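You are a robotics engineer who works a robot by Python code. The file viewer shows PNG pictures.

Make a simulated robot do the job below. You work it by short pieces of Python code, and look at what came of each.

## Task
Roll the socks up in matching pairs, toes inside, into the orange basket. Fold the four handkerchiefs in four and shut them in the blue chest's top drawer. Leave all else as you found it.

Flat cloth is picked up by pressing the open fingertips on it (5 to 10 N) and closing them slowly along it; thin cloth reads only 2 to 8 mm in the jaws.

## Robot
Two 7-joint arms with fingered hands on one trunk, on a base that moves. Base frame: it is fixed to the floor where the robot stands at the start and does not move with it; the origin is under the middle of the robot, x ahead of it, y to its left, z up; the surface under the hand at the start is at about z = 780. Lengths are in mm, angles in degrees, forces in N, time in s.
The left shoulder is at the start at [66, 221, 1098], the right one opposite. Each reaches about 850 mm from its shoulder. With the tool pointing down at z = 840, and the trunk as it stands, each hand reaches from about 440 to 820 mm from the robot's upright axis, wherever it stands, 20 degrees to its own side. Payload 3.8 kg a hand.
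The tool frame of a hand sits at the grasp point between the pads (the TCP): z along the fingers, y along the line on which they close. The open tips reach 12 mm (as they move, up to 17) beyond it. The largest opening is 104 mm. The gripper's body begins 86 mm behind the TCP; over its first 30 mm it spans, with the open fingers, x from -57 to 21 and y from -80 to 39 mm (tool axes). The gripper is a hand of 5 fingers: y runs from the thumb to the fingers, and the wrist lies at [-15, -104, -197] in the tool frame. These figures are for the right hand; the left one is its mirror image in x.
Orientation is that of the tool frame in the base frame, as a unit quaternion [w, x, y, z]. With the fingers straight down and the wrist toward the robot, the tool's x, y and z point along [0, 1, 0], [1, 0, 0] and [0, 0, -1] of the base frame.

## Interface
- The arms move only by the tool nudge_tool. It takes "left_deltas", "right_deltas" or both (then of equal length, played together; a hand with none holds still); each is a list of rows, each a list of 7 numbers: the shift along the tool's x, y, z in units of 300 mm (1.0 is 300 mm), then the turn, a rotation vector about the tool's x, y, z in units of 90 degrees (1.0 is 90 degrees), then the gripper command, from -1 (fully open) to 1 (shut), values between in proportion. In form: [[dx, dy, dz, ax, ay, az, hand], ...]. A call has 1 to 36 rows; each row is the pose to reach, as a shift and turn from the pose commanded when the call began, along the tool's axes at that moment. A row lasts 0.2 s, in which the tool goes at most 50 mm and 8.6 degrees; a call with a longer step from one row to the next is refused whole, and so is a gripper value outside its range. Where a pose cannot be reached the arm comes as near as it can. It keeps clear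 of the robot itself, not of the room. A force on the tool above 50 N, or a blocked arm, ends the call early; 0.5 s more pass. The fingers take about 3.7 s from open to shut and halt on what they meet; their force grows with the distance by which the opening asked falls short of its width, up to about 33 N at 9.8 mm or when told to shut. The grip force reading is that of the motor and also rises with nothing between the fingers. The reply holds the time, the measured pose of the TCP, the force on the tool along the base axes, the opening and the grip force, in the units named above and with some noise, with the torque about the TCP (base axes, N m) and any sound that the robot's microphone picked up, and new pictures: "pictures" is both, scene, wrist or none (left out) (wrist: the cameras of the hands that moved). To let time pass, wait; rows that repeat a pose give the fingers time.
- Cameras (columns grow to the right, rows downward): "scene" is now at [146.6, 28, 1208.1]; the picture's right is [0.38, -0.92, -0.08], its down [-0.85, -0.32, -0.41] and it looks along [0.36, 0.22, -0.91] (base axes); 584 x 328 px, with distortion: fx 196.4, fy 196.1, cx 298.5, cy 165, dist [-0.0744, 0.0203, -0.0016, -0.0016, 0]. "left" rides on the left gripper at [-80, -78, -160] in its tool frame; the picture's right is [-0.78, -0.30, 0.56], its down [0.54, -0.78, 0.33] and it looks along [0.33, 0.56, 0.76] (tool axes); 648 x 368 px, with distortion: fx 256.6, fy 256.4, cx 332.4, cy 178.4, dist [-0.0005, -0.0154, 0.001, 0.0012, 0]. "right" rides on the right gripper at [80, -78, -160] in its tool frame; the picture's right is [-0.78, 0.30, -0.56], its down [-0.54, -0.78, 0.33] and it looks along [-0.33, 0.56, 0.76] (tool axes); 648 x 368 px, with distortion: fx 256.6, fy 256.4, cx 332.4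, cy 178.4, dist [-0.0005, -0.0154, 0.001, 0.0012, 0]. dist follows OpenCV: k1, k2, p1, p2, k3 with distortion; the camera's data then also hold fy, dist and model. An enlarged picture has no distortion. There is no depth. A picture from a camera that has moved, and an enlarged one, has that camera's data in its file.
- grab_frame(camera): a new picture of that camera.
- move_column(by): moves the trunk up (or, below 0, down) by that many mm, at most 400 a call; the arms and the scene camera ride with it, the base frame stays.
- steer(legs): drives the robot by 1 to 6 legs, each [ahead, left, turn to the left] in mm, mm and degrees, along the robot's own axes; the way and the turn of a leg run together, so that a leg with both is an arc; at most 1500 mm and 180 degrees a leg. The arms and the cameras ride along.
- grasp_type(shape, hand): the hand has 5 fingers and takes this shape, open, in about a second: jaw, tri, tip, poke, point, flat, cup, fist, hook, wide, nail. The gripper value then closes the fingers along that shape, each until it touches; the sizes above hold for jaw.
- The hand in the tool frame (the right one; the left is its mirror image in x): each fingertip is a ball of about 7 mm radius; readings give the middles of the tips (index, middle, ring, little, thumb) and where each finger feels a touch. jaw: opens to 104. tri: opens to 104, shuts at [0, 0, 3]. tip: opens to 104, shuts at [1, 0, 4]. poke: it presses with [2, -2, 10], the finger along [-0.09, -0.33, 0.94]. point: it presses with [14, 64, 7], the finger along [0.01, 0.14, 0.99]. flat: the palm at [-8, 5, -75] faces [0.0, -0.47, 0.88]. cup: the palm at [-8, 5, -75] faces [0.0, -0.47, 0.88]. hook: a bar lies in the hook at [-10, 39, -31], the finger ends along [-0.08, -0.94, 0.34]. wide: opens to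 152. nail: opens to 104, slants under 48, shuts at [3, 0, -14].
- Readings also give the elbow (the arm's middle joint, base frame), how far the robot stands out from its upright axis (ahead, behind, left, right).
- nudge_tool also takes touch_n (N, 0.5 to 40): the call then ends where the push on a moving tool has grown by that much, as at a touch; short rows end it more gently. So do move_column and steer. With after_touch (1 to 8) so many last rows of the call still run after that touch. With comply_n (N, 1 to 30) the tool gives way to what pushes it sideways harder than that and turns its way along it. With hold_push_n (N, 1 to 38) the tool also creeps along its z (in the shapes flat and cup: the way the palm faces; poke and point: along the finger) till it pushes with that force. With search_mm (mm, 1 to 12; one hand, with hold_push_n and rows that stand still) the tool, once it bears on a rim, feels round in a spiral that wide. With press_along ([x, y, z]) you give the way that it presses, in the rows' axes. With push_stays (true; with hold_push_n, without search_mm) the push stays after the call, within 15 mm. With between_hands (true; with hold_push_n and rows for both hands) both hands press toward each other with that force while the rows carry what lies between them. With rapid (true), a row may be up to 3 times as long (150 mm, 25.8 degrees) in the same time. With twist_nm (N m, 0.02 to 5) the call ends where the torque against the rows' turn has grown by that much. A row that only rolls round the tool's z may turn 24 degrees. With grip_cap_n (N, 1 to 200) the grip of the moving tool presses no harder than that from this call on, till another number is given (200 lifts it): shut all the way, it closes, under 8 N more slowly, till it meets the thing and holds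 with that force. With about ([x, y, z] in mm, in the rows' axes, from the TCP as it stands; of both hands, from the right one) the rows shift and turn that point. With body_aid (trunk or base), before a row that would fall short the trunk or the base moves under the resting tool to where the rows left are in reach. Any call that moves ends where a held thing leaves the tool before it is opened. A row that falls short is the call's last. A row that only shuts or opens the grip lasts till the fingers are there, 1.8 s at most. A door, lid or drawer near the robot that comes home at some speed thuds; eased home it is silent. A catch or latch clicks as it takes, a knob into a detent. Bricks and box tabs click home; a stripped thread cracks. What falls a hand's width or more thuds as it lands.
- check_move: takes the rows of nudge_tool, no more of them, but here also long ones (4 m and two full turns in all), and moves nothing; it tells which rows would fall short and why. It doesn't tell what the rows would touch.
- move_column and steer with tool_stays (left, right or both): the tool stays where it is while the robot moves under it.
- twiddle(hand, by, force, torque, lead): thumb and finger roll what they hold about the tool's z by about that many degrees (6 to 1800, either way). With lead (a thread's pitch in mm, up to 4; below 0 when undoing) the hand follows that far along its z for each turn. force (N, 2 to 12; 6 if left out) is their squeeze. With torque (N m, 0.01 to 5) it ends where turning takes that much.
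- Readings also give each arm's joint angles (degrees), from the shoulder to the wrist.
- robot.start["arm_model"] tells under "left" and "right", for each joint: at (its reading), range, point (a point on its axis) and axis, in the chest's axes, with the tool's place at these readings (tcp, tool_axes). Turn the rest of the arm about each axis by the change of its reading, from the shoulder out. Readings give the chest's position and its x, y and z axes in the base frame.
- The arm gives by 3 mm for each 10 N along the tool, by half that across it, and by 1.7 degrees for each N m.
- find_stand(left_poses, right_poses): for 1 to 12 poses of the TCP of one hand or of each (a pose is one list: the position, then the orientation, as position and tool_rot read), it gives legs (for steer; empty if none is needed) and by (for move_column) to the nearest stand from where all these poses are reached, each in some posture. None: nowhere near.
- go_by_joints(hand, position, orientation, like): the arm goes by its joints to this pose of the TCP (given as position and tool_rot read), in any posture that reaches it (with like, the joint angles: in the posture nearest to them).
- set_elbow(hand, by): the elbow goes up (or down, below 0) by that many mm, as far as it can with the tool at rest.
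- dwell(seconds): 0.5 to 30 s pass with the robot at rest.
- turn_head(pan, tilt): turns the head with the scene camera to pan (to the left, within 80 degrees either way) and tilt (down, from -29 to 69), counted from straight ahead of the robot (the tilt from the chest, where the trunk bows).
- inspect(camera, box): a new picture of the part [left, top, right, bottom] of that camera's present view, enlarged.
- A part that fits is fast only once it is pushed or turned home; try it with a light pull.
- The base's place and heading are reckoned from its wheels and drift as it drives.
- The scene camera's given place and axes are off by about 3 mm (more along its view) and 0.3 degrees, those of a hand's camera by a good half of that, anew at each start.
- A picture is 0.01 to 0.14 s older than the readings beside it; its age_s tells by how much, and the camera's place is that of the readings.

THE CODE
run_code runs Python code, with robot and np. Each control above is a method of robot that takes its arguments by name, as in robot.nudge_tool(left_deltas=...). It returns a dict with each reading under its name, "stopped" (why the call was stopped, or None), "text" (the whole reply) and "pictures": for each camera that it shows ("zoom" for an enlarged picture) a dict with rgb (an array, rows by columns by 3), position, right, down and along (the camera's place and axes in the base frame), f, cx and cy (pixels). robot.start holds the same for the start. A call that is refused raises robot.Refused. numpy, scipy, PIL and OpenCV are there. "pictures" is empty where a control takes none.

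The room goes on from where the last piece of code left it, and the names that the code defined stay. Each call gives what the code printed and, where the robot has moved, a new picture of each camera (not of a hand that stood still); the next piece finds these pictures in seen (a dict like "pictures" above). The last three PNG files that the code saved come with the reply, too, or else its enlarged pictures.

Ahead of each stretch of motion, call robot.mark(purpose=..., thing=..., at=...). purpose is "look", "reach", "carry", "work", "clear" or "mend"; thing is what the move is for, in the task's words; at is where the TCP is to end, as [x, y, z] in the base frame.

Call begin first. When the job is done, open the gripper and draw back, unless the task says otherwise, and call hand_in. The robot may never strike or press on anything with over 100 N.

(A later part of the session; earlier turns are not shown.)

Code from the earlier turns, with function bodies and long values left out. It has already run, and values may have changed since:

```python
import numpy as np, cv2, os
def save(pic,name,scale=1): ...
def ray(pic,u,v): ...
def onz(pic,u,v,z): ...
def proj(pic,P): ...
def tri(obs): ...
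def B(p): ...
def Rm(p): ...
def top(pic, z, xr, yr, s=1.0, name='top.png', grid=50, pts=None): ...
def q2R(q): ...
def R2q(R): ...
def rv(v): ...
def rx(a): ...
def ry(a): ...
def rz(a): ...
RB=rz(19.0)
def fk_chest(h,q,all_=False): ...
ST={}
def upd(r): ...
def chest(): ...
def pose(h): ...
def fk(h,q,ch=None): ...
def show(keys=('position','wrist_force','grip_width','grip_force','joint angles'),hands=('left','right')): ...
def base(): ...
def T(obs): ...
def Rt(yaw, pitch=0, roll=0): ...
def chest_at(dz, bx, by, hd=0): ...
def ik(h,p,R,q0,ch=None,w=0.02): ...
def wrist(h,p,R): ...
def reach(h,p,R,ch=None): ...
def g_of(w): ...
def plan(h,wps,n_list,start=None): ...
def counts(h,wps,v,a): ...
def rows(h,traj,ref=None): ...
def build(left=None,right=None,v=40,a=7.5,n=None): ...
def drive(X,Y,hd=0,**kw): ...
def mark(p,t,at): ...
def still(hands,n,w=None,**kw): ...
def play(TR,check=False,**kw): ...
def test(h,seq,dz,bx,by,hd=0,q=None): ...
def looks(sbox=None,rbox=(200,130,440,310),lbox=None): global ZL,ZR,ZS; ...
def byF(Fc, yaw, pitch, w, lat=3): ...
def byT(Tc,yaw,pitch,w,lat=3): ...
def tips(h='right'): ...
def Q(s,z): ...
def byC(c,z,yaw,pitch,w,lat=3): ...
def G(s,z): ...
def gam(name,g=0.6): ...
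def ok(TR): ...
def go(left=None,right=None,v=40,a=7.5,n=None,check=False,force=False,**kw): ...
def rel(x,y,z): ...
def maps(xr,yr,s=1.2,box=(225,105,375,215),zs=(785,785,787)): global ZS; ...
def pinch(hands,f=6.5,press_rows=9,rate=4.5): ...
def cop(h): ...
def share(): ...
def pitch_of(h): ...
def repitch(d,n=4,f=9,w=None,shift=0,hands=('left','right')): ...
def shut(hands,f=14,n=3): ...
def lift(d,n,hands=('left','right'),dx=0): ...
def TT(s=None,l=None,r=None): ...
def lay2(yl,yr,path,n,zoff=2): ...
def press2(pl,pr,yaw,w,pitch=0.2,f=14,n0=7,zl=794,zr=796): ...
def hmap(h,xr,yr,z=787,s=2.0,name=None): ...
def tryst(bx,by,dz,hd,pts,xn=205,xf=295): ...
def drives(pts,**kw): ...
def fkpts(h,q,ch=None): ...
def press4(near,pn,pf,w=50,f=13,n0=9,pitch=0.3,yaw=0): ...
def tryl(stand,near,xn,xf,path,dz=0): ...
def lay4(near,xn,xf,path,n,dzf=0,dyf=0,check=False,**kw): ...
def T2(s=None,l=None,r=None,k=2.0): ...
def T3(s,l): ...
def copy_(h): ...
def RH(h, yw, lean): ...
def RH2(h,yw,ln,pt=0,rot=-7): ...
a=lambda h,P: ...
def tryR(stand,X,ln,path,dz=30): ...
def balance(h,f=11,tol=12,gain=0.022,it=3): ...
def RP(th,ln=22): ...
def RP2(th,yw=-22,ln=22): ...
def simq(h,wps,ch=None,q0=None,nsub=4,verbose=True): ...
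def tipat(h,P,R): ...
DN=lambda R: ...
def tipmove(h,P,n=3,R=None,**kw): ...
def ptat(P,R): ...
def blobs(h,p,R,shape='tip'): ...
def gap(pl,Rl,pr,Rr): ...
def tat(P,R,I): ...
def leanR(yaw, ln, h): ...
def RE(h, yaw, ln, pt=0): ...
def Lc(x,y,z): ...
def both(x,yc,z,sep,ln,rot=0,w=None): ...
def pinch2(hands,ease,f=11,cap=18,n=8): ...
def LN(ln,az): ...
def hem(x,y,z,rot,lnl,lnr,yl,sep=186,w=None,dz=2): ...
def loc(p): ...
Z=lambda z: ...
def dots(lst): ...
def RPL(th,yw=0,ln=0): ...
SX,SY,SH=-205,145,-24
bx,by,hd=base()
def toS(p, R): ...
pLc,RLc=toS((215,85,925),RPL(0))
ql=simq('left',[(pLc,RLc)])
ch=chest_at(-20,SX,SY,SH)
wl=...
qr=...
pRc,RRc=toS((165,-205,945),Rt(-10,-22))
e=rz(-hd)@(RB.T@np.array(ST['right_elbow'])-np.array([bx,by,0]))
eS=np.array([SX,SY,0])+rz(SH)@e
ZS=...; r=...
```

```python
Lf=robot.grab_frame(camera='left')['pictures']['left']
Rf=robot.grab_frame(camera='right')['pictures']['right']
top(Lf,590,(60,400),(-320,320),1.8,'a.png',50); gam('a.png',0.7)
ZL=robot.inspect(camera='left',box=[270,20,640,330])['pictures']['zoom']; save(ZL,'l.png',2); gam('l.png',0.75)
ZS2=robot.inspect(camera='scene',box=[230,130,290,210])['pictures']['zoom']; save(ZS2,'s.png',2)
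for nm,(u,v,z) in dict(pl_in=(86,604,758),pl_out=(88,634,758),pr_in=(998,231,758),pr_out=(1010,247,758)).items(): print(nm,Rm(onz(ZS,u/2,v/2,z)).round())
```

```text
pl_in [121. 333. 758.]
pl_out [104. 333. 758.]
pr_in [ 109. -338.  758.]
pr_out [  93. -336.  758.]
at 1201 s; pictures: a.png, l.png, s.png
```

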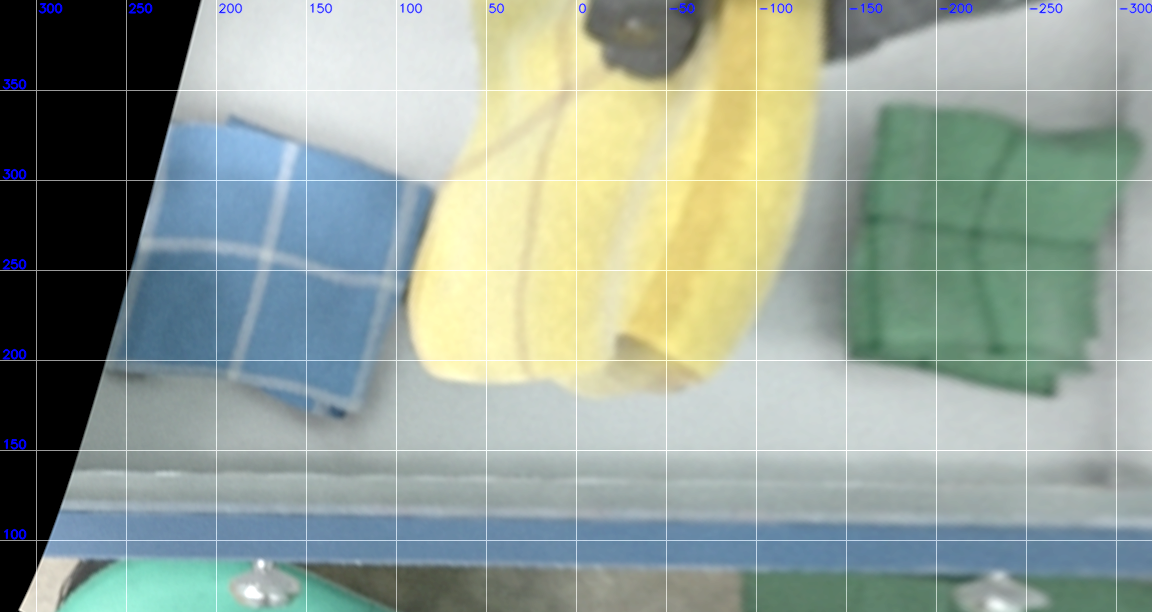

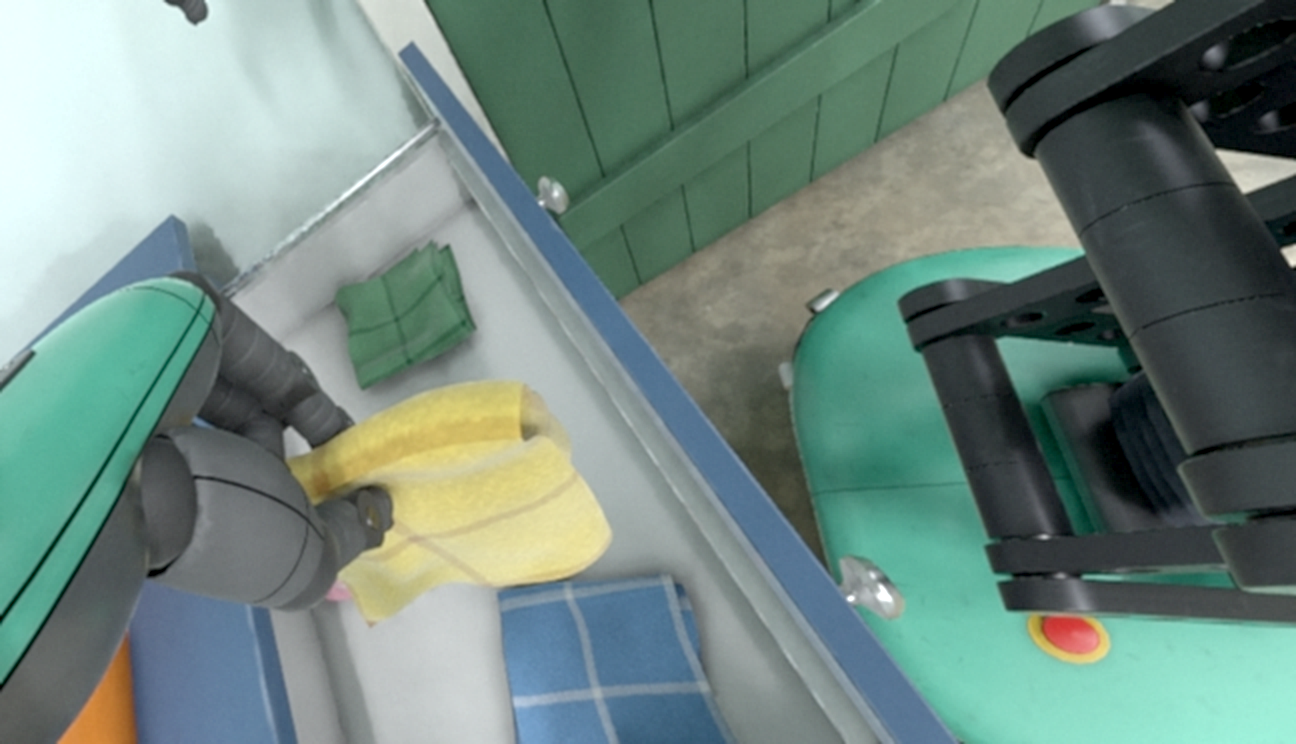

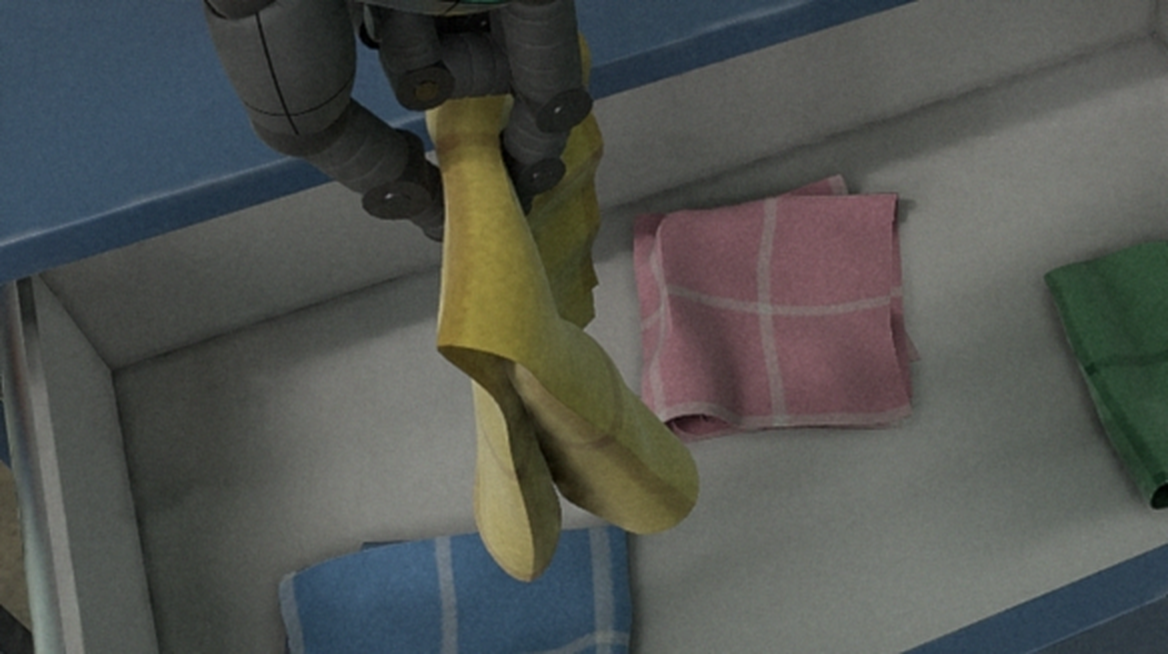

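```python
ZS=ZS2
print(pose('left')[0])
print('crest',T2(s=(440,347),l=(523,438)),'botT',T2(s=(528,580),l=(609,537)),'botT2',T2(s=(478,520),l=(590,565)))
print('flute',[Rm(onz(ZS,665/2,528/2,z)).round() for z in (820,830,840)])
print('hemF',[Rm(onz(ZS,594/2,318/2,z)).round() for z in (810,820,830)])
print('hemT',[Rm(onz(ZL,372/2,625/2,z)).round() for z in (820,835,850)])
b=base()
for dz in (-30,-50):
    ch=chest_at(dz,*b)
    wl=[((215,85,720),RPL(2,0,-4)),((215,62,695),RPL(6,0,-5)),((215,28,678),RPL(12,0,-6)),((215,0,655),RPL(24,0,-7)),((215,-25,635),RPL(34,0,-8)),((215,-48,615),RPL(42,0,-8)),((215,-96,630),RPL(40,0,-8))]
    simq('left',wl,ch,q0=ST['left_joint angles'])
for w in wl: print([np.round(blobs('left',np.array(w[0],float),w[1])[k][0]) for k in (0,9)])
```

```text
[216.5 103.1 924.9]
crest ([161.0, 120.0, 942.0], [0.6, 0.6]) botT ([170.0, 123.0, 800.0], [0.0, 0.0]) botT2 ([181.0, 132.0, 825.0], [2.4, 2.4])
flute [array([159.,  80., 820.]), array([154.,  80., 830.]), array([149.,  81., 840.])]
hemF [array([250.,  74., 810.]), array([242.,  75., 820.]), array([235.,  76., 830.])]
hemT [array([289., 115., 820.]), array([280., 119., 835.]), array([272., 122., 850.])]
left [215.  85. 720.] err 0.0 0.0 q [ 36.  50. -42. 120.  66. -66. -16.] elbow [132. 491. 888.] wrist [244. 183. 919.]
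left [215.  62. 695.] err 0.0 0.0 q [ 40.  43. -47. 114.  61. -70. -15.] elbow [140. 455. 871.] wrist [247. 145. 900.]
left [215.  28. 678.] err 0.0 0.0 q [ 46.  33. -52. 105.  57. -76. -12.] elbow [152. 403. 859.] wrist [251.  90. 890.]
left [215.   0. 655.] err 0.0 0.0 q [ 54.  21. -59.  90.  53. -84.  -9.] elbow [164. 333. 861.] wrist [254.  17. 875.]
left [215. -25. 635.] err 0.0 0.0 q [ 59.   9. -63.  73.  51. -89.  -9.] elbow [162. 268. 872.] wrist [257. -46. 854.]
left [215. -48. 615.] err 0.0 0.0 q [ 64.  -3. -66.  52.  49. -89. -12.] elbow [147. 204. 891.] wrist [ 257. -100.  828.]
left [215. -96. 630.] err 0.0 0.0 q [ 69. -14. -65.  35.  50. -85. -16.] elbow [129. 153. 922.] wrist [ 257. -140.  845.]
left [215.  85. 720.] err 0.0 0.0 q [ 38.  51. -40. 124.  67. -68. -14.] elbow [139. 491. 872.] wrist [244. 183. 919.]
left [215.  62. 695.] err 0.0 0.0 q [ 42.  44. -45. 117.  62. -72. -12.] elbow [148. 456. 854.] wrist [247. 145. 900.]
left [215.  28. 678.] err 0.0 0.0 q [ 48.  34. -51. 108.  58. -78.  -9.] elbow [162. 403. 842.] wrist [251.  90. 890.]
left [215.   0. 655.] err 0.0 0.0 q [ 56.  22. -58.  94.  54. -87.  -7.] elbow [173. 334. 843.] wrist [254.  17. 875.]
left [215. -25. 635.] err 0.0 0.0 q [ 61.  11. -63.  77.  52. -92.  -6.] elbow [172. 272. 853.] wrist [257. -46. 854.]
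left [215. -48. 615.] err 0.0 0.0 q [ 66.  -1. -66.  58.  50. -93.  -9.] elbow [159. 212. 869.] wrist [ 257. -100.  828.]
left [215. -96. 630.] err 0.0 0.0 q [ 70. -11. -65.  44.  51. -89. -12.] elbow [145. 165. 895.] wrist [ 257. -140.  845.]
[array([146., 157., 888.]), array([214.,  33., 768.])]
[array([149., 122., 869.]), array([214.,   7., 740.])]
[array([152.,  69., 858.]), array([215., -31., 717.])]
[array([155.,   3., 841.]), array([216., -66., 681.])]
[array([158., -55., 819.]), array([217., -95., 649.])]
[array([ 158., -104.,  793.]), array([ 217., -119.,  619.])]
[array([ 158., -145.,  810.]), array([ 217., -167.,  636.])]
at 1201 s; pictures: none, as the robot has not moved
```

```python
r=go(left=[((212,85,850),RPL(0,5,-2),0),((211,78,775),RPL(1,10,-4),0)],n=[4,4]); print(r['stopped'])
r=robot.move_column(by=-42); upd(r); print(r['stopped']); show(); print(RB.T@np.array(ST['right_elbow']),RB.T@np.array(ST['left_elbow']))
ZS=robot.inspect(camera='scene',box=[225,130,335,230])['pictures']['zoom']; save(ZS,'s.png',2); gam('s.png',0.75)
ZL=robot.inspect(camera='left',box=[250,110,510,360])['pictures']['zoom']; save(ZL,'l.png',2); gam('l.png',0.75)
ZR=robot.inspect(camera='right',box=[0,120,240,330])['pictures']['zoom']; save(ZR,'r.png',2); gam('r.png',0.75)
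```

```text
>> ['stops so far: 1']
None
None
t 1204.1 stopped None base [-206.5  169.3  -24.3] chest [-177.9  154.5 1091.6] tilt 12.4 travel [-168.0, 288.0]
left [209.9  77.3 734.3] z [-0.07, 0.01, -1.0] y [0.17, -0.98, -0.02] F [-0.3 -0.3  0.3] w 7.5 gf 19.9 q [31.7, 48.9, -40.0, 123.1, 56.7, -64.2, -4.3]
right [ 163.5 -186.5  903.9] z [0.37, -0.07, -0.93] y [0.91, -0.17, 0.37] F [0.4 0.1 0.3] w 51.3 gf 0.0 q [17.5, 39.2, -7.8, 143.3, 25.6, -75.8, 26.0]
[-264.2 -248.6  858.1] [117.4 491.5 896. ]
at 1206 s; pictures: scene, right, left, s.png, l.png, r.png
```

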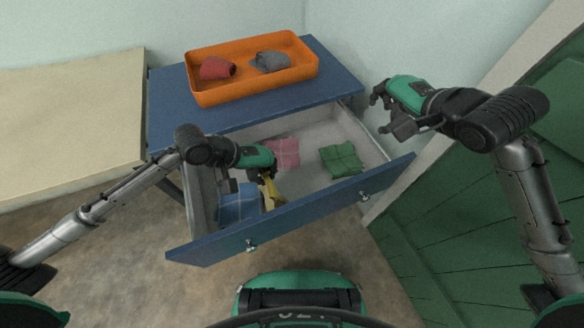

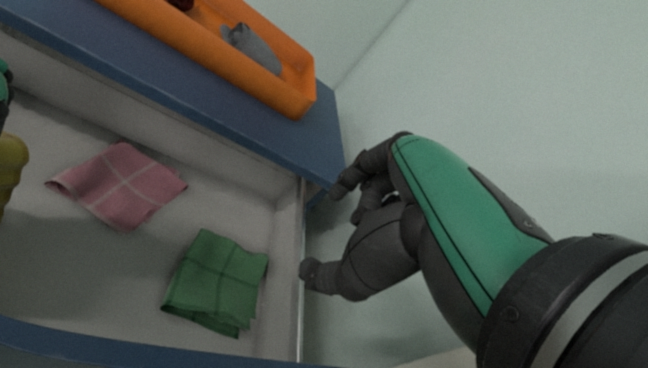

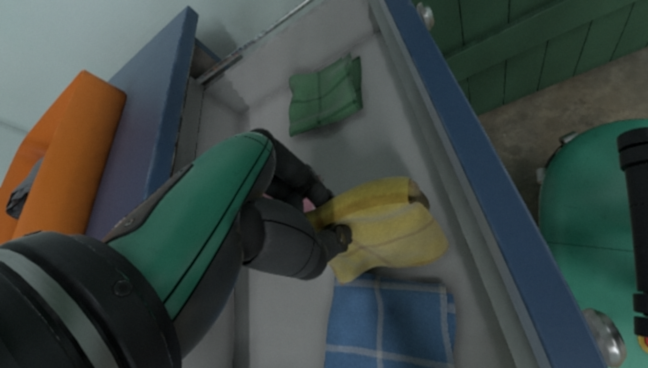

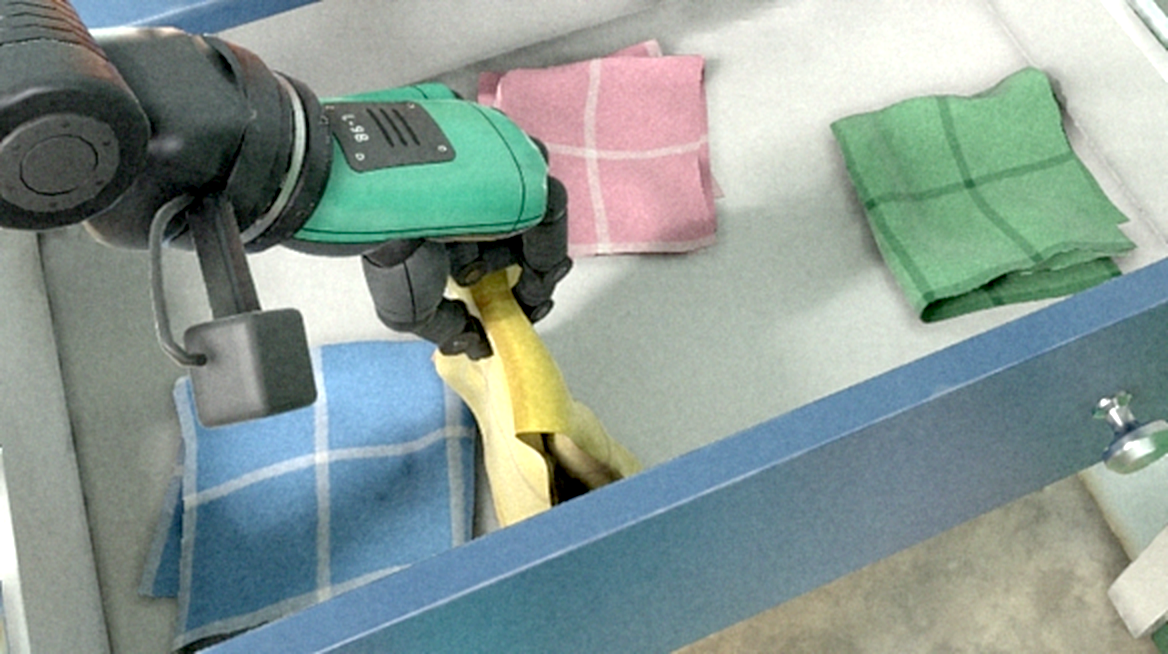

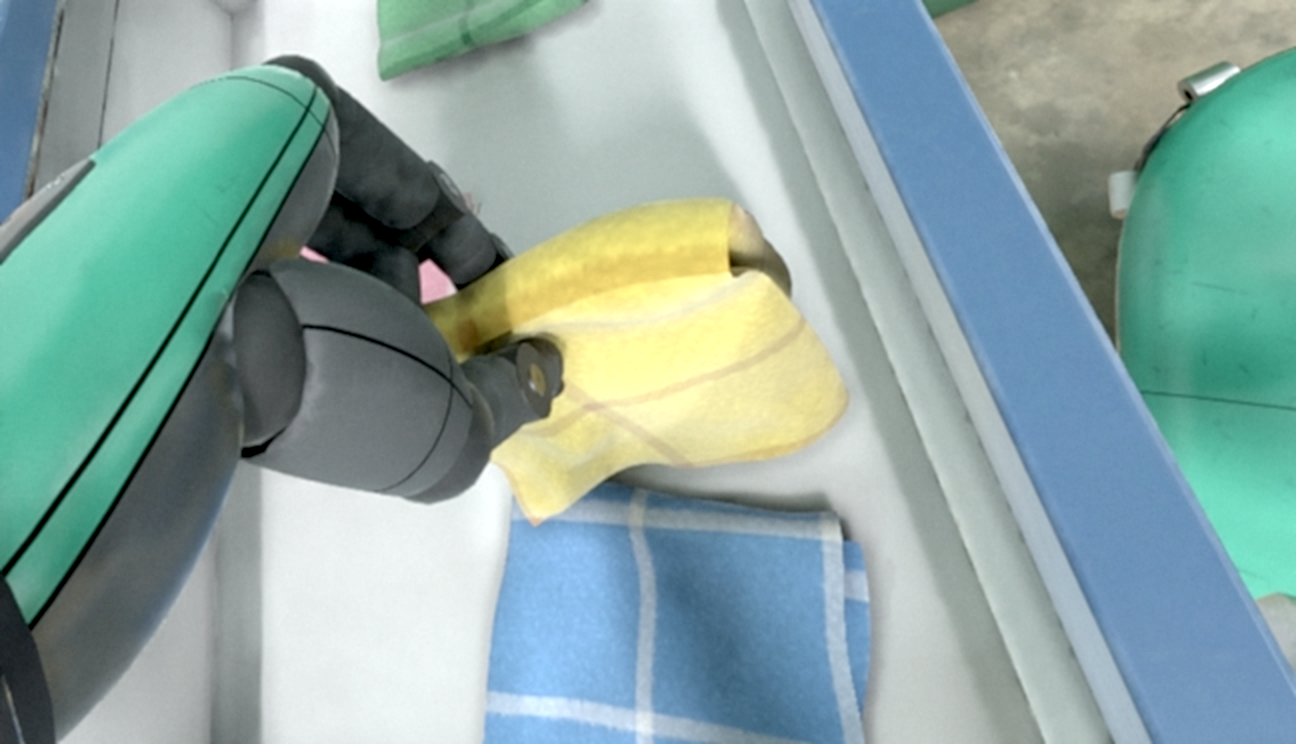

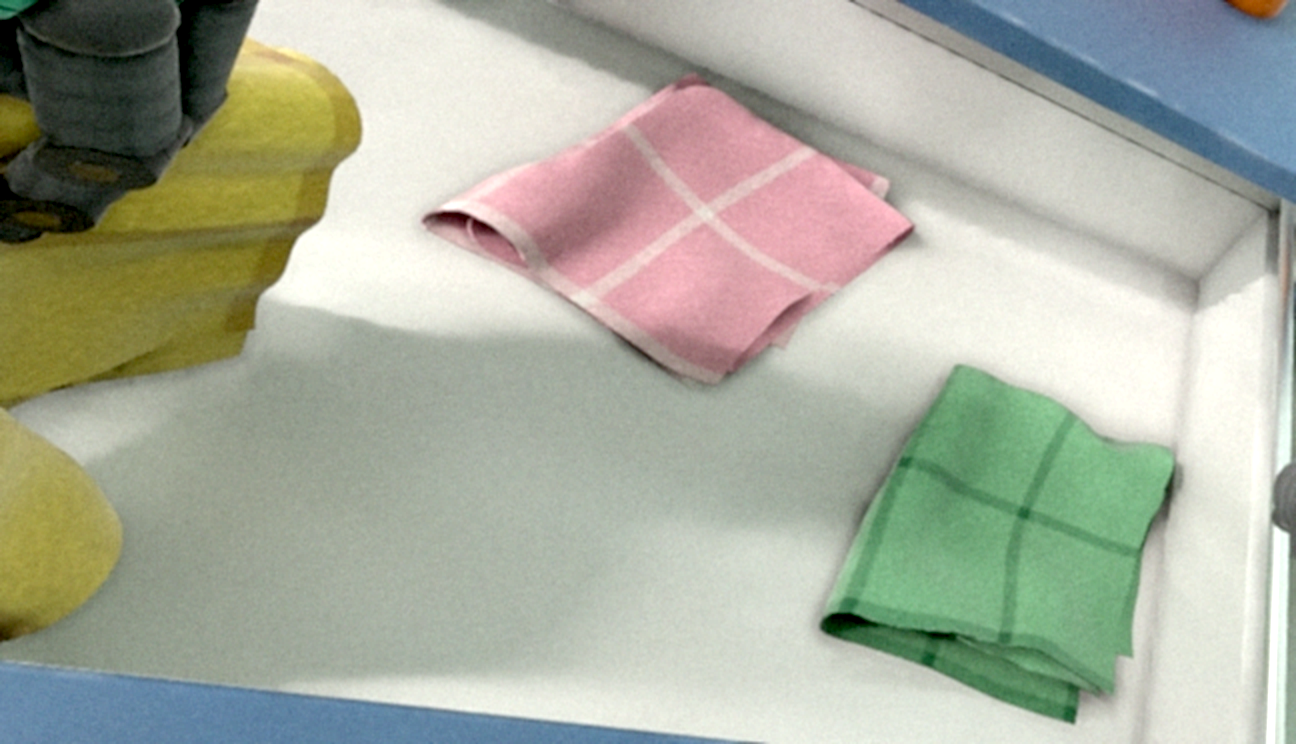

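```python
r=go(left=[((212,84,716),RPL(2,10,-4),0),((212,50,699),RPL(5,10,-5),0),((212,14,685),RPL(11,10,-6),0)],n=[2,3,4]); print(r['stopped']); show(hands=['left'])
ZS=robot.inspect(camera='scene',box=[225,130,335,230])['pictures']['zoom']; save(ZS,'s.png',2); gam('s.png',0.75)
ZL=robot.inspect(camera='left',box=[250,110,510,360])['pictures']['zoom']; save(ZL,'l.png',2); gam('l.png',0.75)
ZR=robot.inspect(camera='right',box=[0,140,200,330])['pictures']['zoom']; save(ZR,'r.png',2); gam('r.png',0.75)
```

```text
>> ['stops so far: 1']
None
t 1208.0 stopped None base [-206.5  169.2  -24.3] chest [-177.1  154.4 1091.6] tilt 12.5 travel [-168.0, 288.0]
left [212.8  14.4 684. ] z [-0.1, 0.17, -0.98] y [0.18, -0.97, -0.19] F [-0.  -0.4  0.6] w 7.5 gf 20.1 q [41.5, 30.8, -50.7, 105.9, 46.4, -73.7, -1.6]
at 1208 s; pictures: scene, left, s.png, l.png, r.png
```

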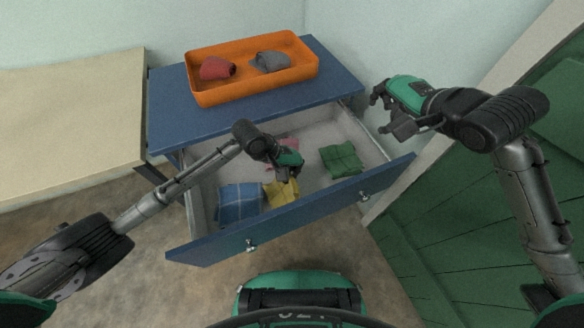

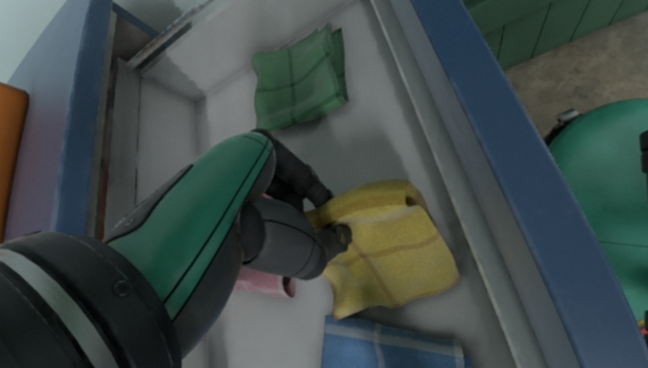

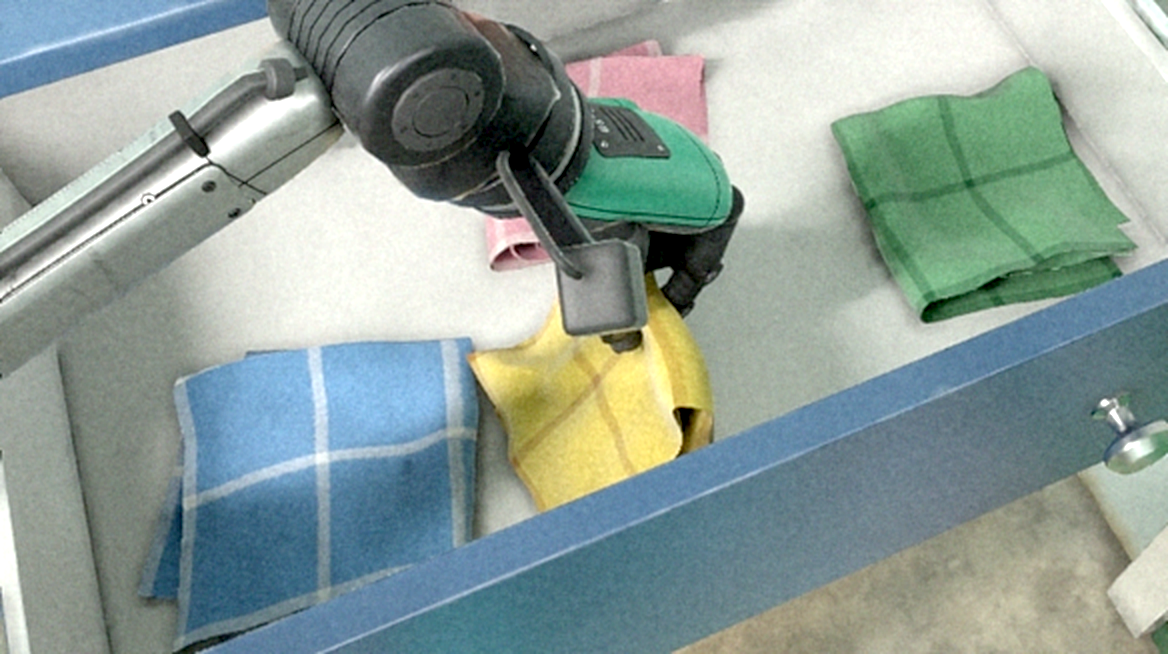

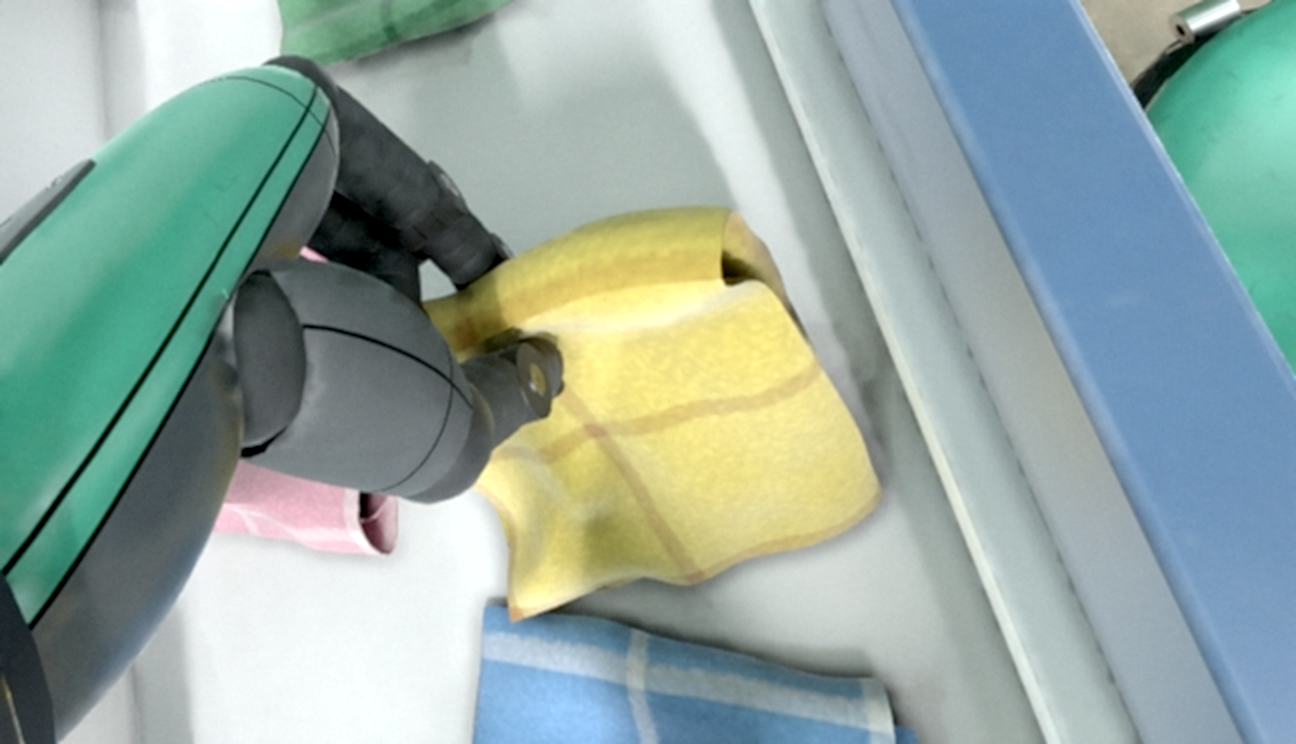

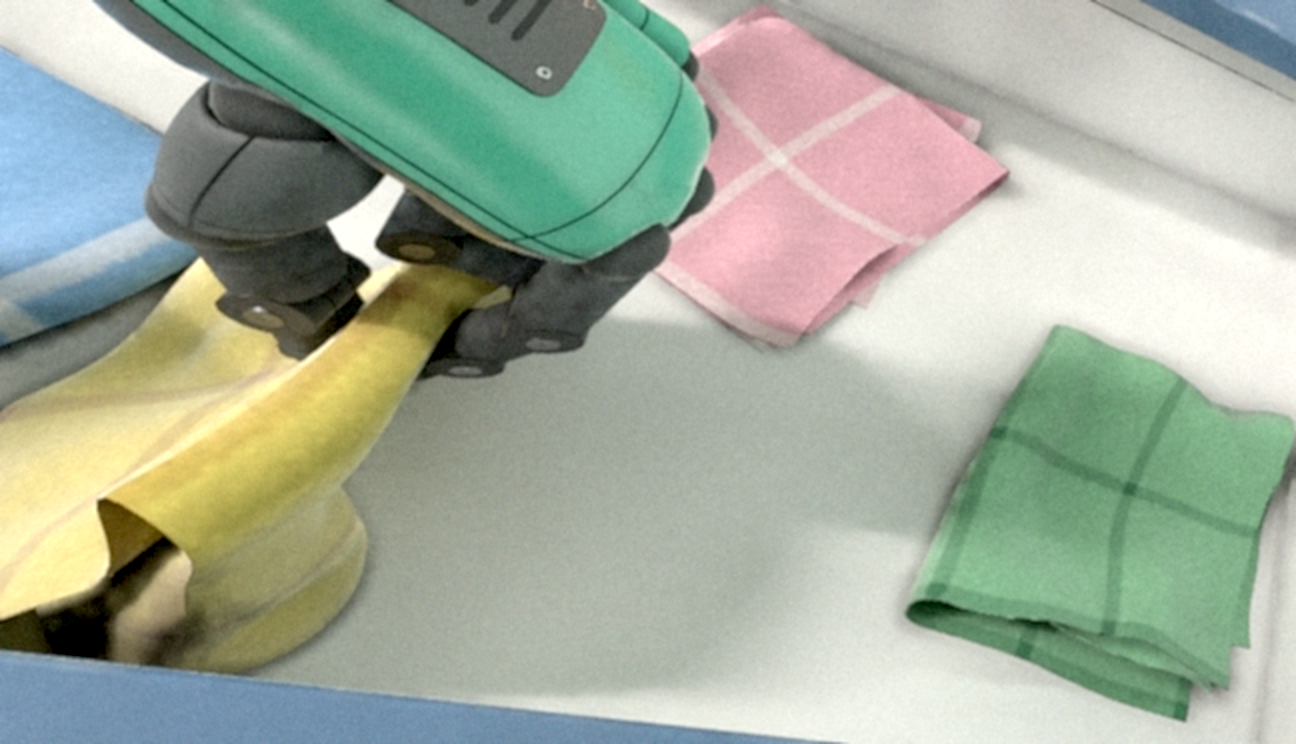

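```python
for z in (592,610,630): print(z,[Rm(onz(ZR,u/2,v/2,z)).round() for u,v in [(365,540),(300,640),(230,672),(345,490)]])
print('crest',T2(s=(675,406),l=(724,282),r=(99,499)),'crestF',T2(s=(697,410),r=(188,560)),'hemT',T2(s=(470,357),l=(512,619)), 'foldT',Rm(onz(ZL,879/2,492/2,592)).round())
ZR2=robot.inspect(camera='right',box=[0,235,80,315])['pictures']['zoom']; save(ZR2,'r.png',2); gam('r.png',0.75)
ZL2=robot.inspect(camera='left',box=[380,160,480,300])['pictures']['zoom']; save(ZL2,'l.png',2); gam('l.png',0.75)
```

```text
592 [array([198.,   8., 592.]), array([170.,   5., 592.]), array([160.,  12., 592.]), array([211.,  20., 592.])]
610 [array([192.,   4., 610.]), array([165.,   1., 610.]), array([156.,   8., 610.]), array([204.,  16., 610.])]
630 [array([185.,   0., 630.]), array([159.,  -3., 630.]), array([151.,   4., 630.]), array([196.,  11., 630.])]
crest ([156.0, 19.0, 716.0], [1.9, 1.6, 0.9]) crestF ([154.0, 7.0, 701.0], [1.8, 1.8]) hemT ([274.0, 86.0, 606.0], [2.0, 2.0]) foldT [151.  73. 592.]
at 1208 s; pictures: r.png, l.png
```

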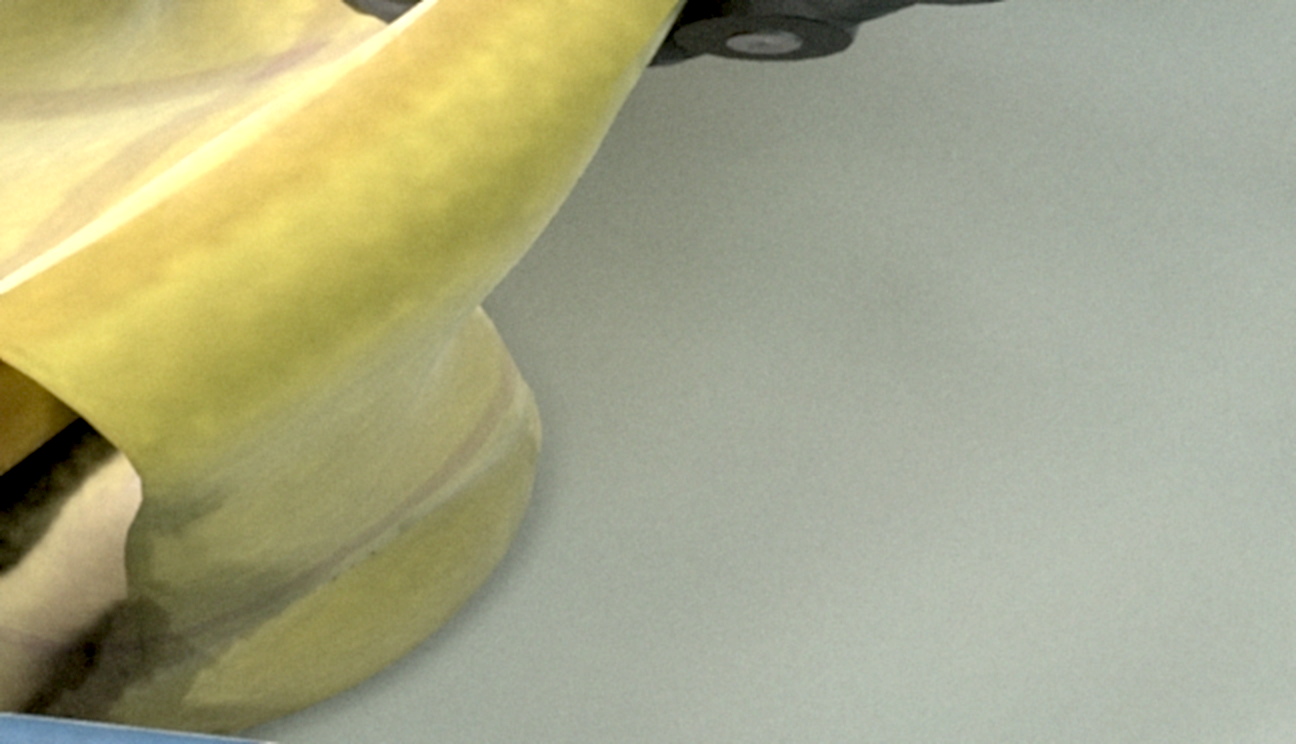

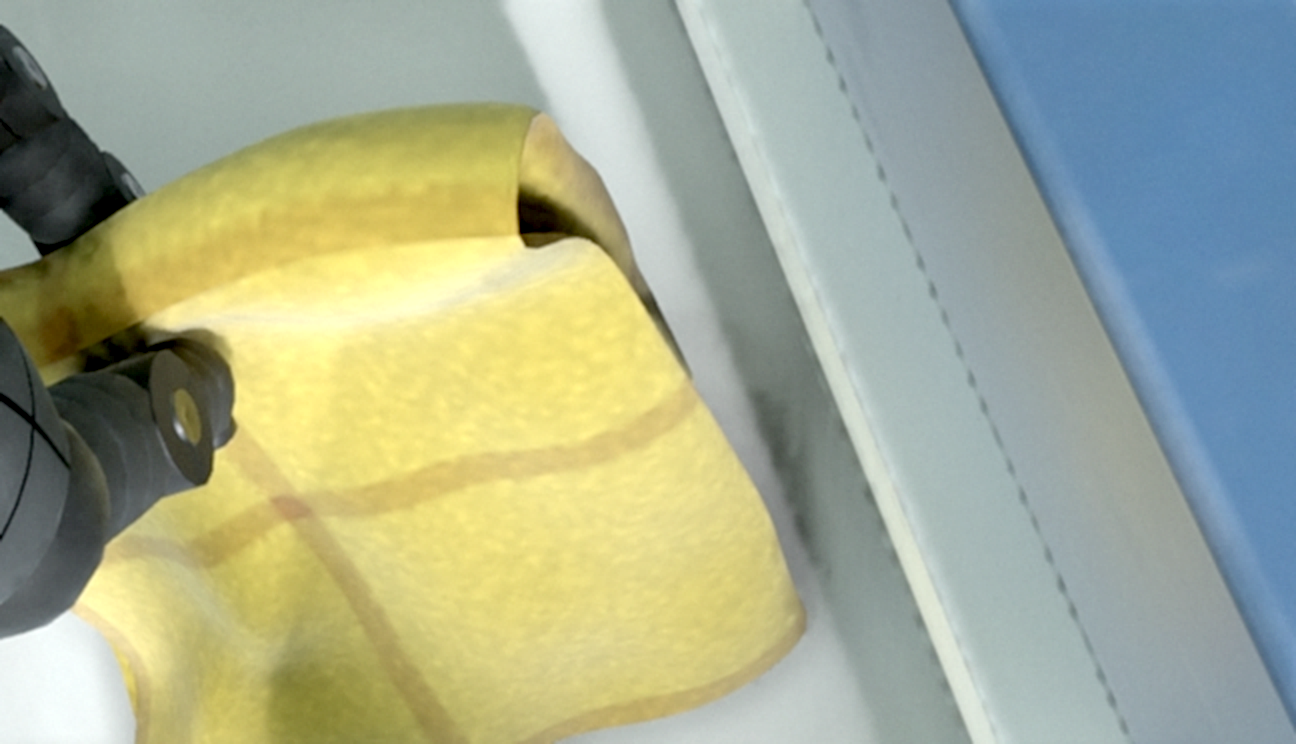

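```python
r=go(left=[((214,-18,674),RPL(20,9,-7),0)],n=[4]); print(r['stopped']); show(hands=['left'])
ZS=robot.inspect(camera='scene',box=[235,135,345,225])['pictures']['zoom']; save(ZS,'s.png',2); gam('s.png',0.75)
ZL=robot.inspect(camera='left',box=[250,130,510,368])['pictures']['zoom']; save(ZL,'l.png',2); gam('l.png',0.75)
ZR=robot.inspect(camera='right',box=[0,200,140,320])['pictures']['zoom']; save(ZR,'r.png',2); gam('r.png',0.75)
```

```text
>> ['stops so far: 1']
None
t 1209.2 stopped None base [-206.5  169.2  -24.3] chest [-177.2  154.2 1091.6] tilt 12.5 travel [-168.0, 288.0]
left [213.6 -17.8 673.7] z [-0.12, 0.32, -0.94] y [0.15, -0.93, -0.33] F [-0.1 -0.6  0.5] w 7.5 gf 19.9 q [48.9, 20.1, -55.4, 93.3, 44.8, -81.4, -1.1]
at 1209 s; pictures: scene, left, s.png, l.png, r.png
```

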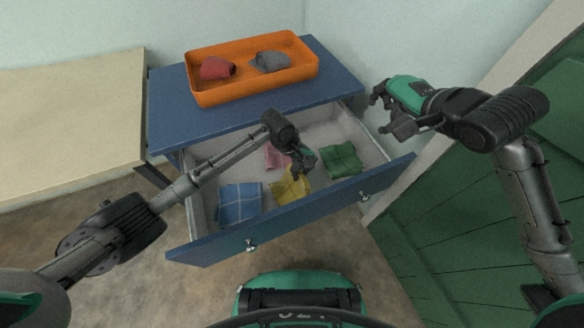

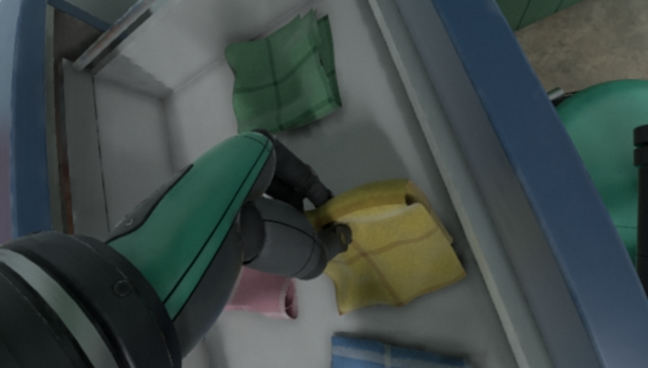

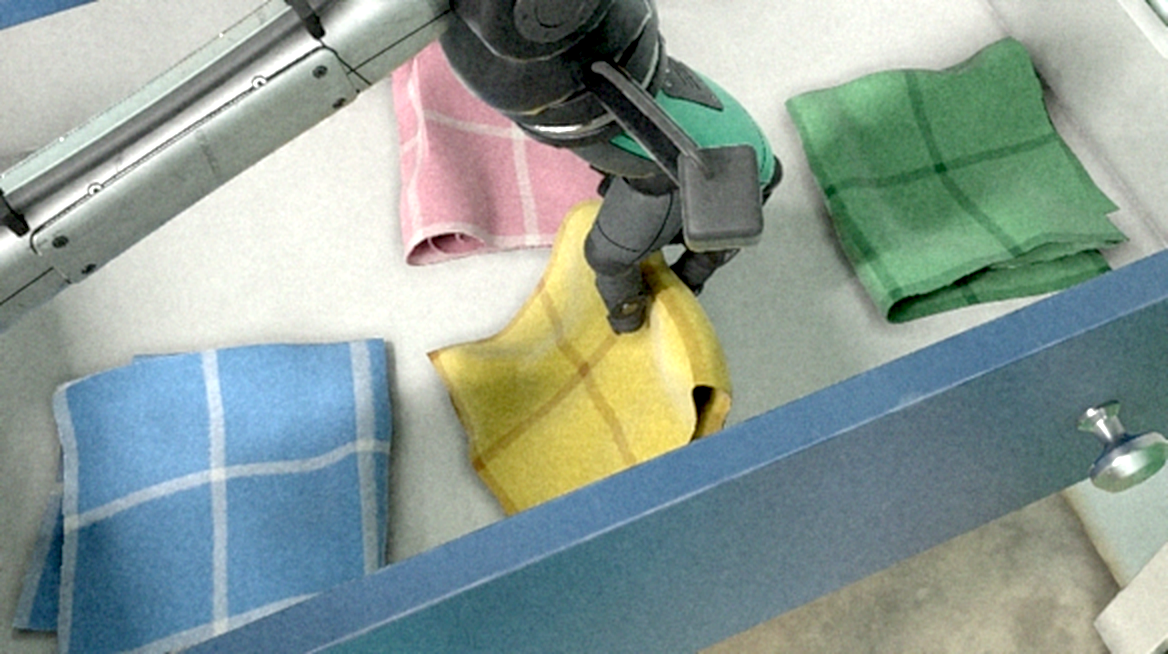

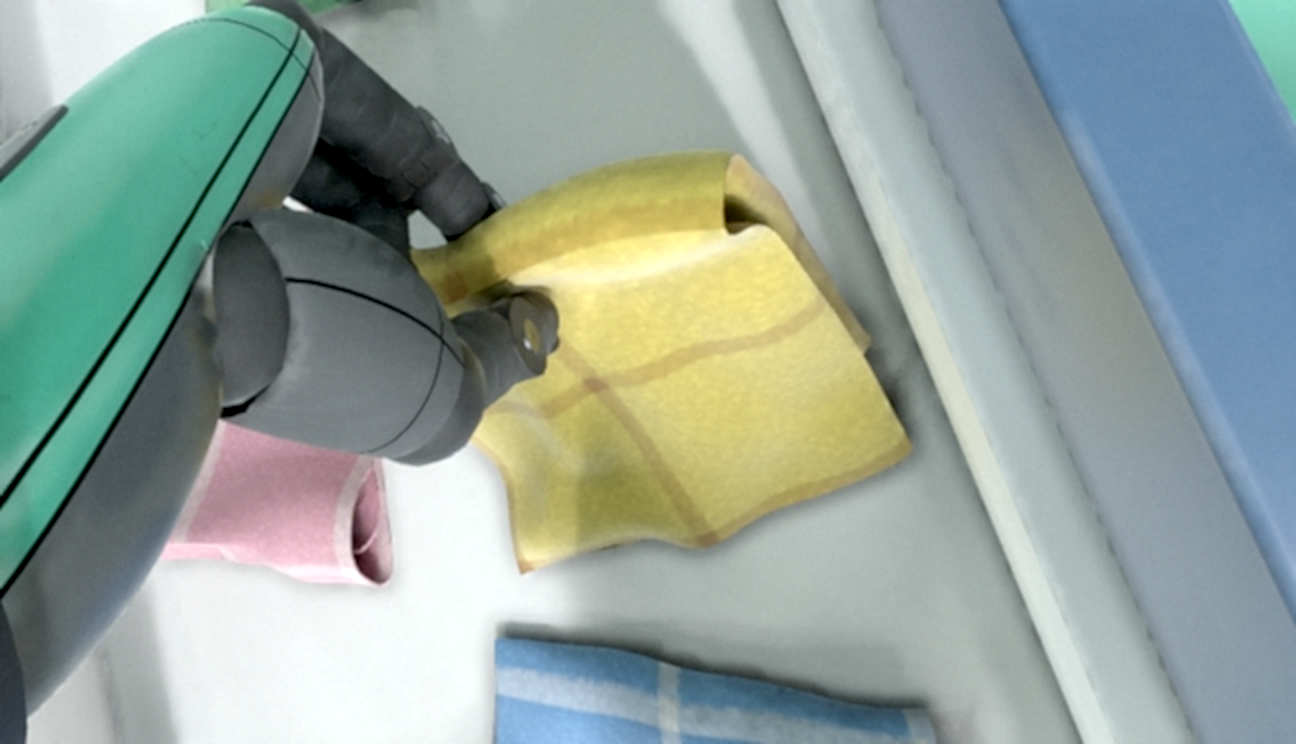

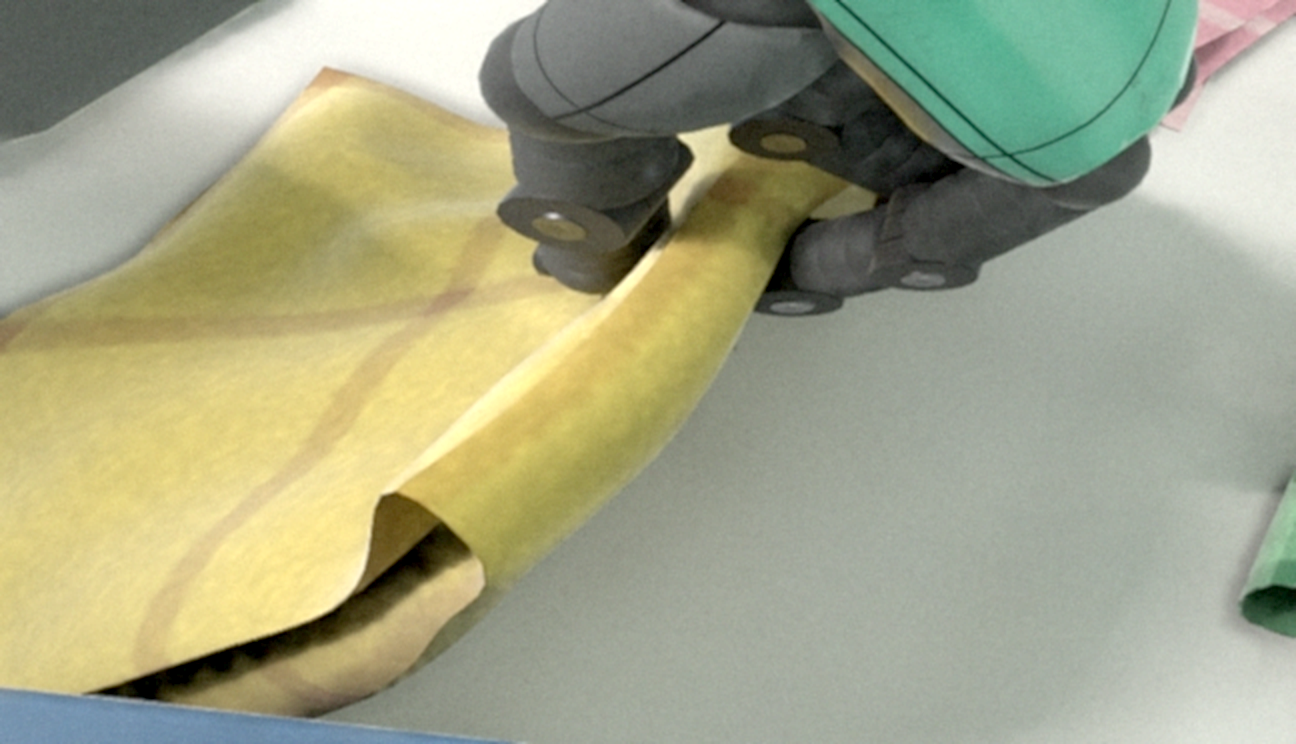

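```python
wl=[((215,-40,653),RPL(30,8,-8),0),((215,-58,632),RPL(38,7,-8),0),((215,-70,616),RPL(42,6,-8),0)]
pr,Rr=pose('right')
print([gap(np.array(w[0],float),w[1],pr,Rr)[0] for w in wl+[((215,-115,640),RPL(40,6,-8))]])
print([np.round(blobs('left',np.array(w[0],float),w[1])[0][0]) for w in wl])
r=go(left=wl,n=[3,3,3]); print(r['stopped']); show(hands=['left']); print(RB.T@np.array(ST['left_elbow']))
ZS=robot.inspect(camera='scene',box=[235,135,345,225])['pictures']['zoom']; save(ZS,'s.png',2); gam('s.png',0.75)
ZL=robot.inspect(camera='left',box=[230,130,510,368])['pictures']['zoom']; save(ZL,'l.png',2); gam('l.png',0.75)
ZR=robot.inspect(camera='right',box=[0,200,170,330])['pictures']['zoom']; save(ZR,'r.png',2); gam('r.png',0.75)
```

```text
[(np.float64(102.0), 3, 10), (np.float64(75.0), 3, 10), (np.float64(72.0), 3, 10), (np.float64(34.0), 3, 10)]
[array([148., -65., 835.]), array([ 149., -107.,  809.]), array([ 150., -130.,  790.])]
  >> ['stops so far: 1']
None
t 1211.6 stopped None base [-206.5  169.2  -24.3] chest [-177.3  154.4 1091.7] tilt 12.5 travel [-168.0, 288.0]
left [214.7 -70.6 616.1] z [-0.14, 0.66, -0.74] y [0.1, -0.74, -0.67] F [ 0.4 -0.8  0.7] w 7.4 gf 20.1 q [65.6, -9.3, -70.2, 40.7, 48.9, -83.0, -7.9]
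[131.  174.8 921. ]
at 1212 s; pictures: scene, left, s.png, l.png, r.png
```

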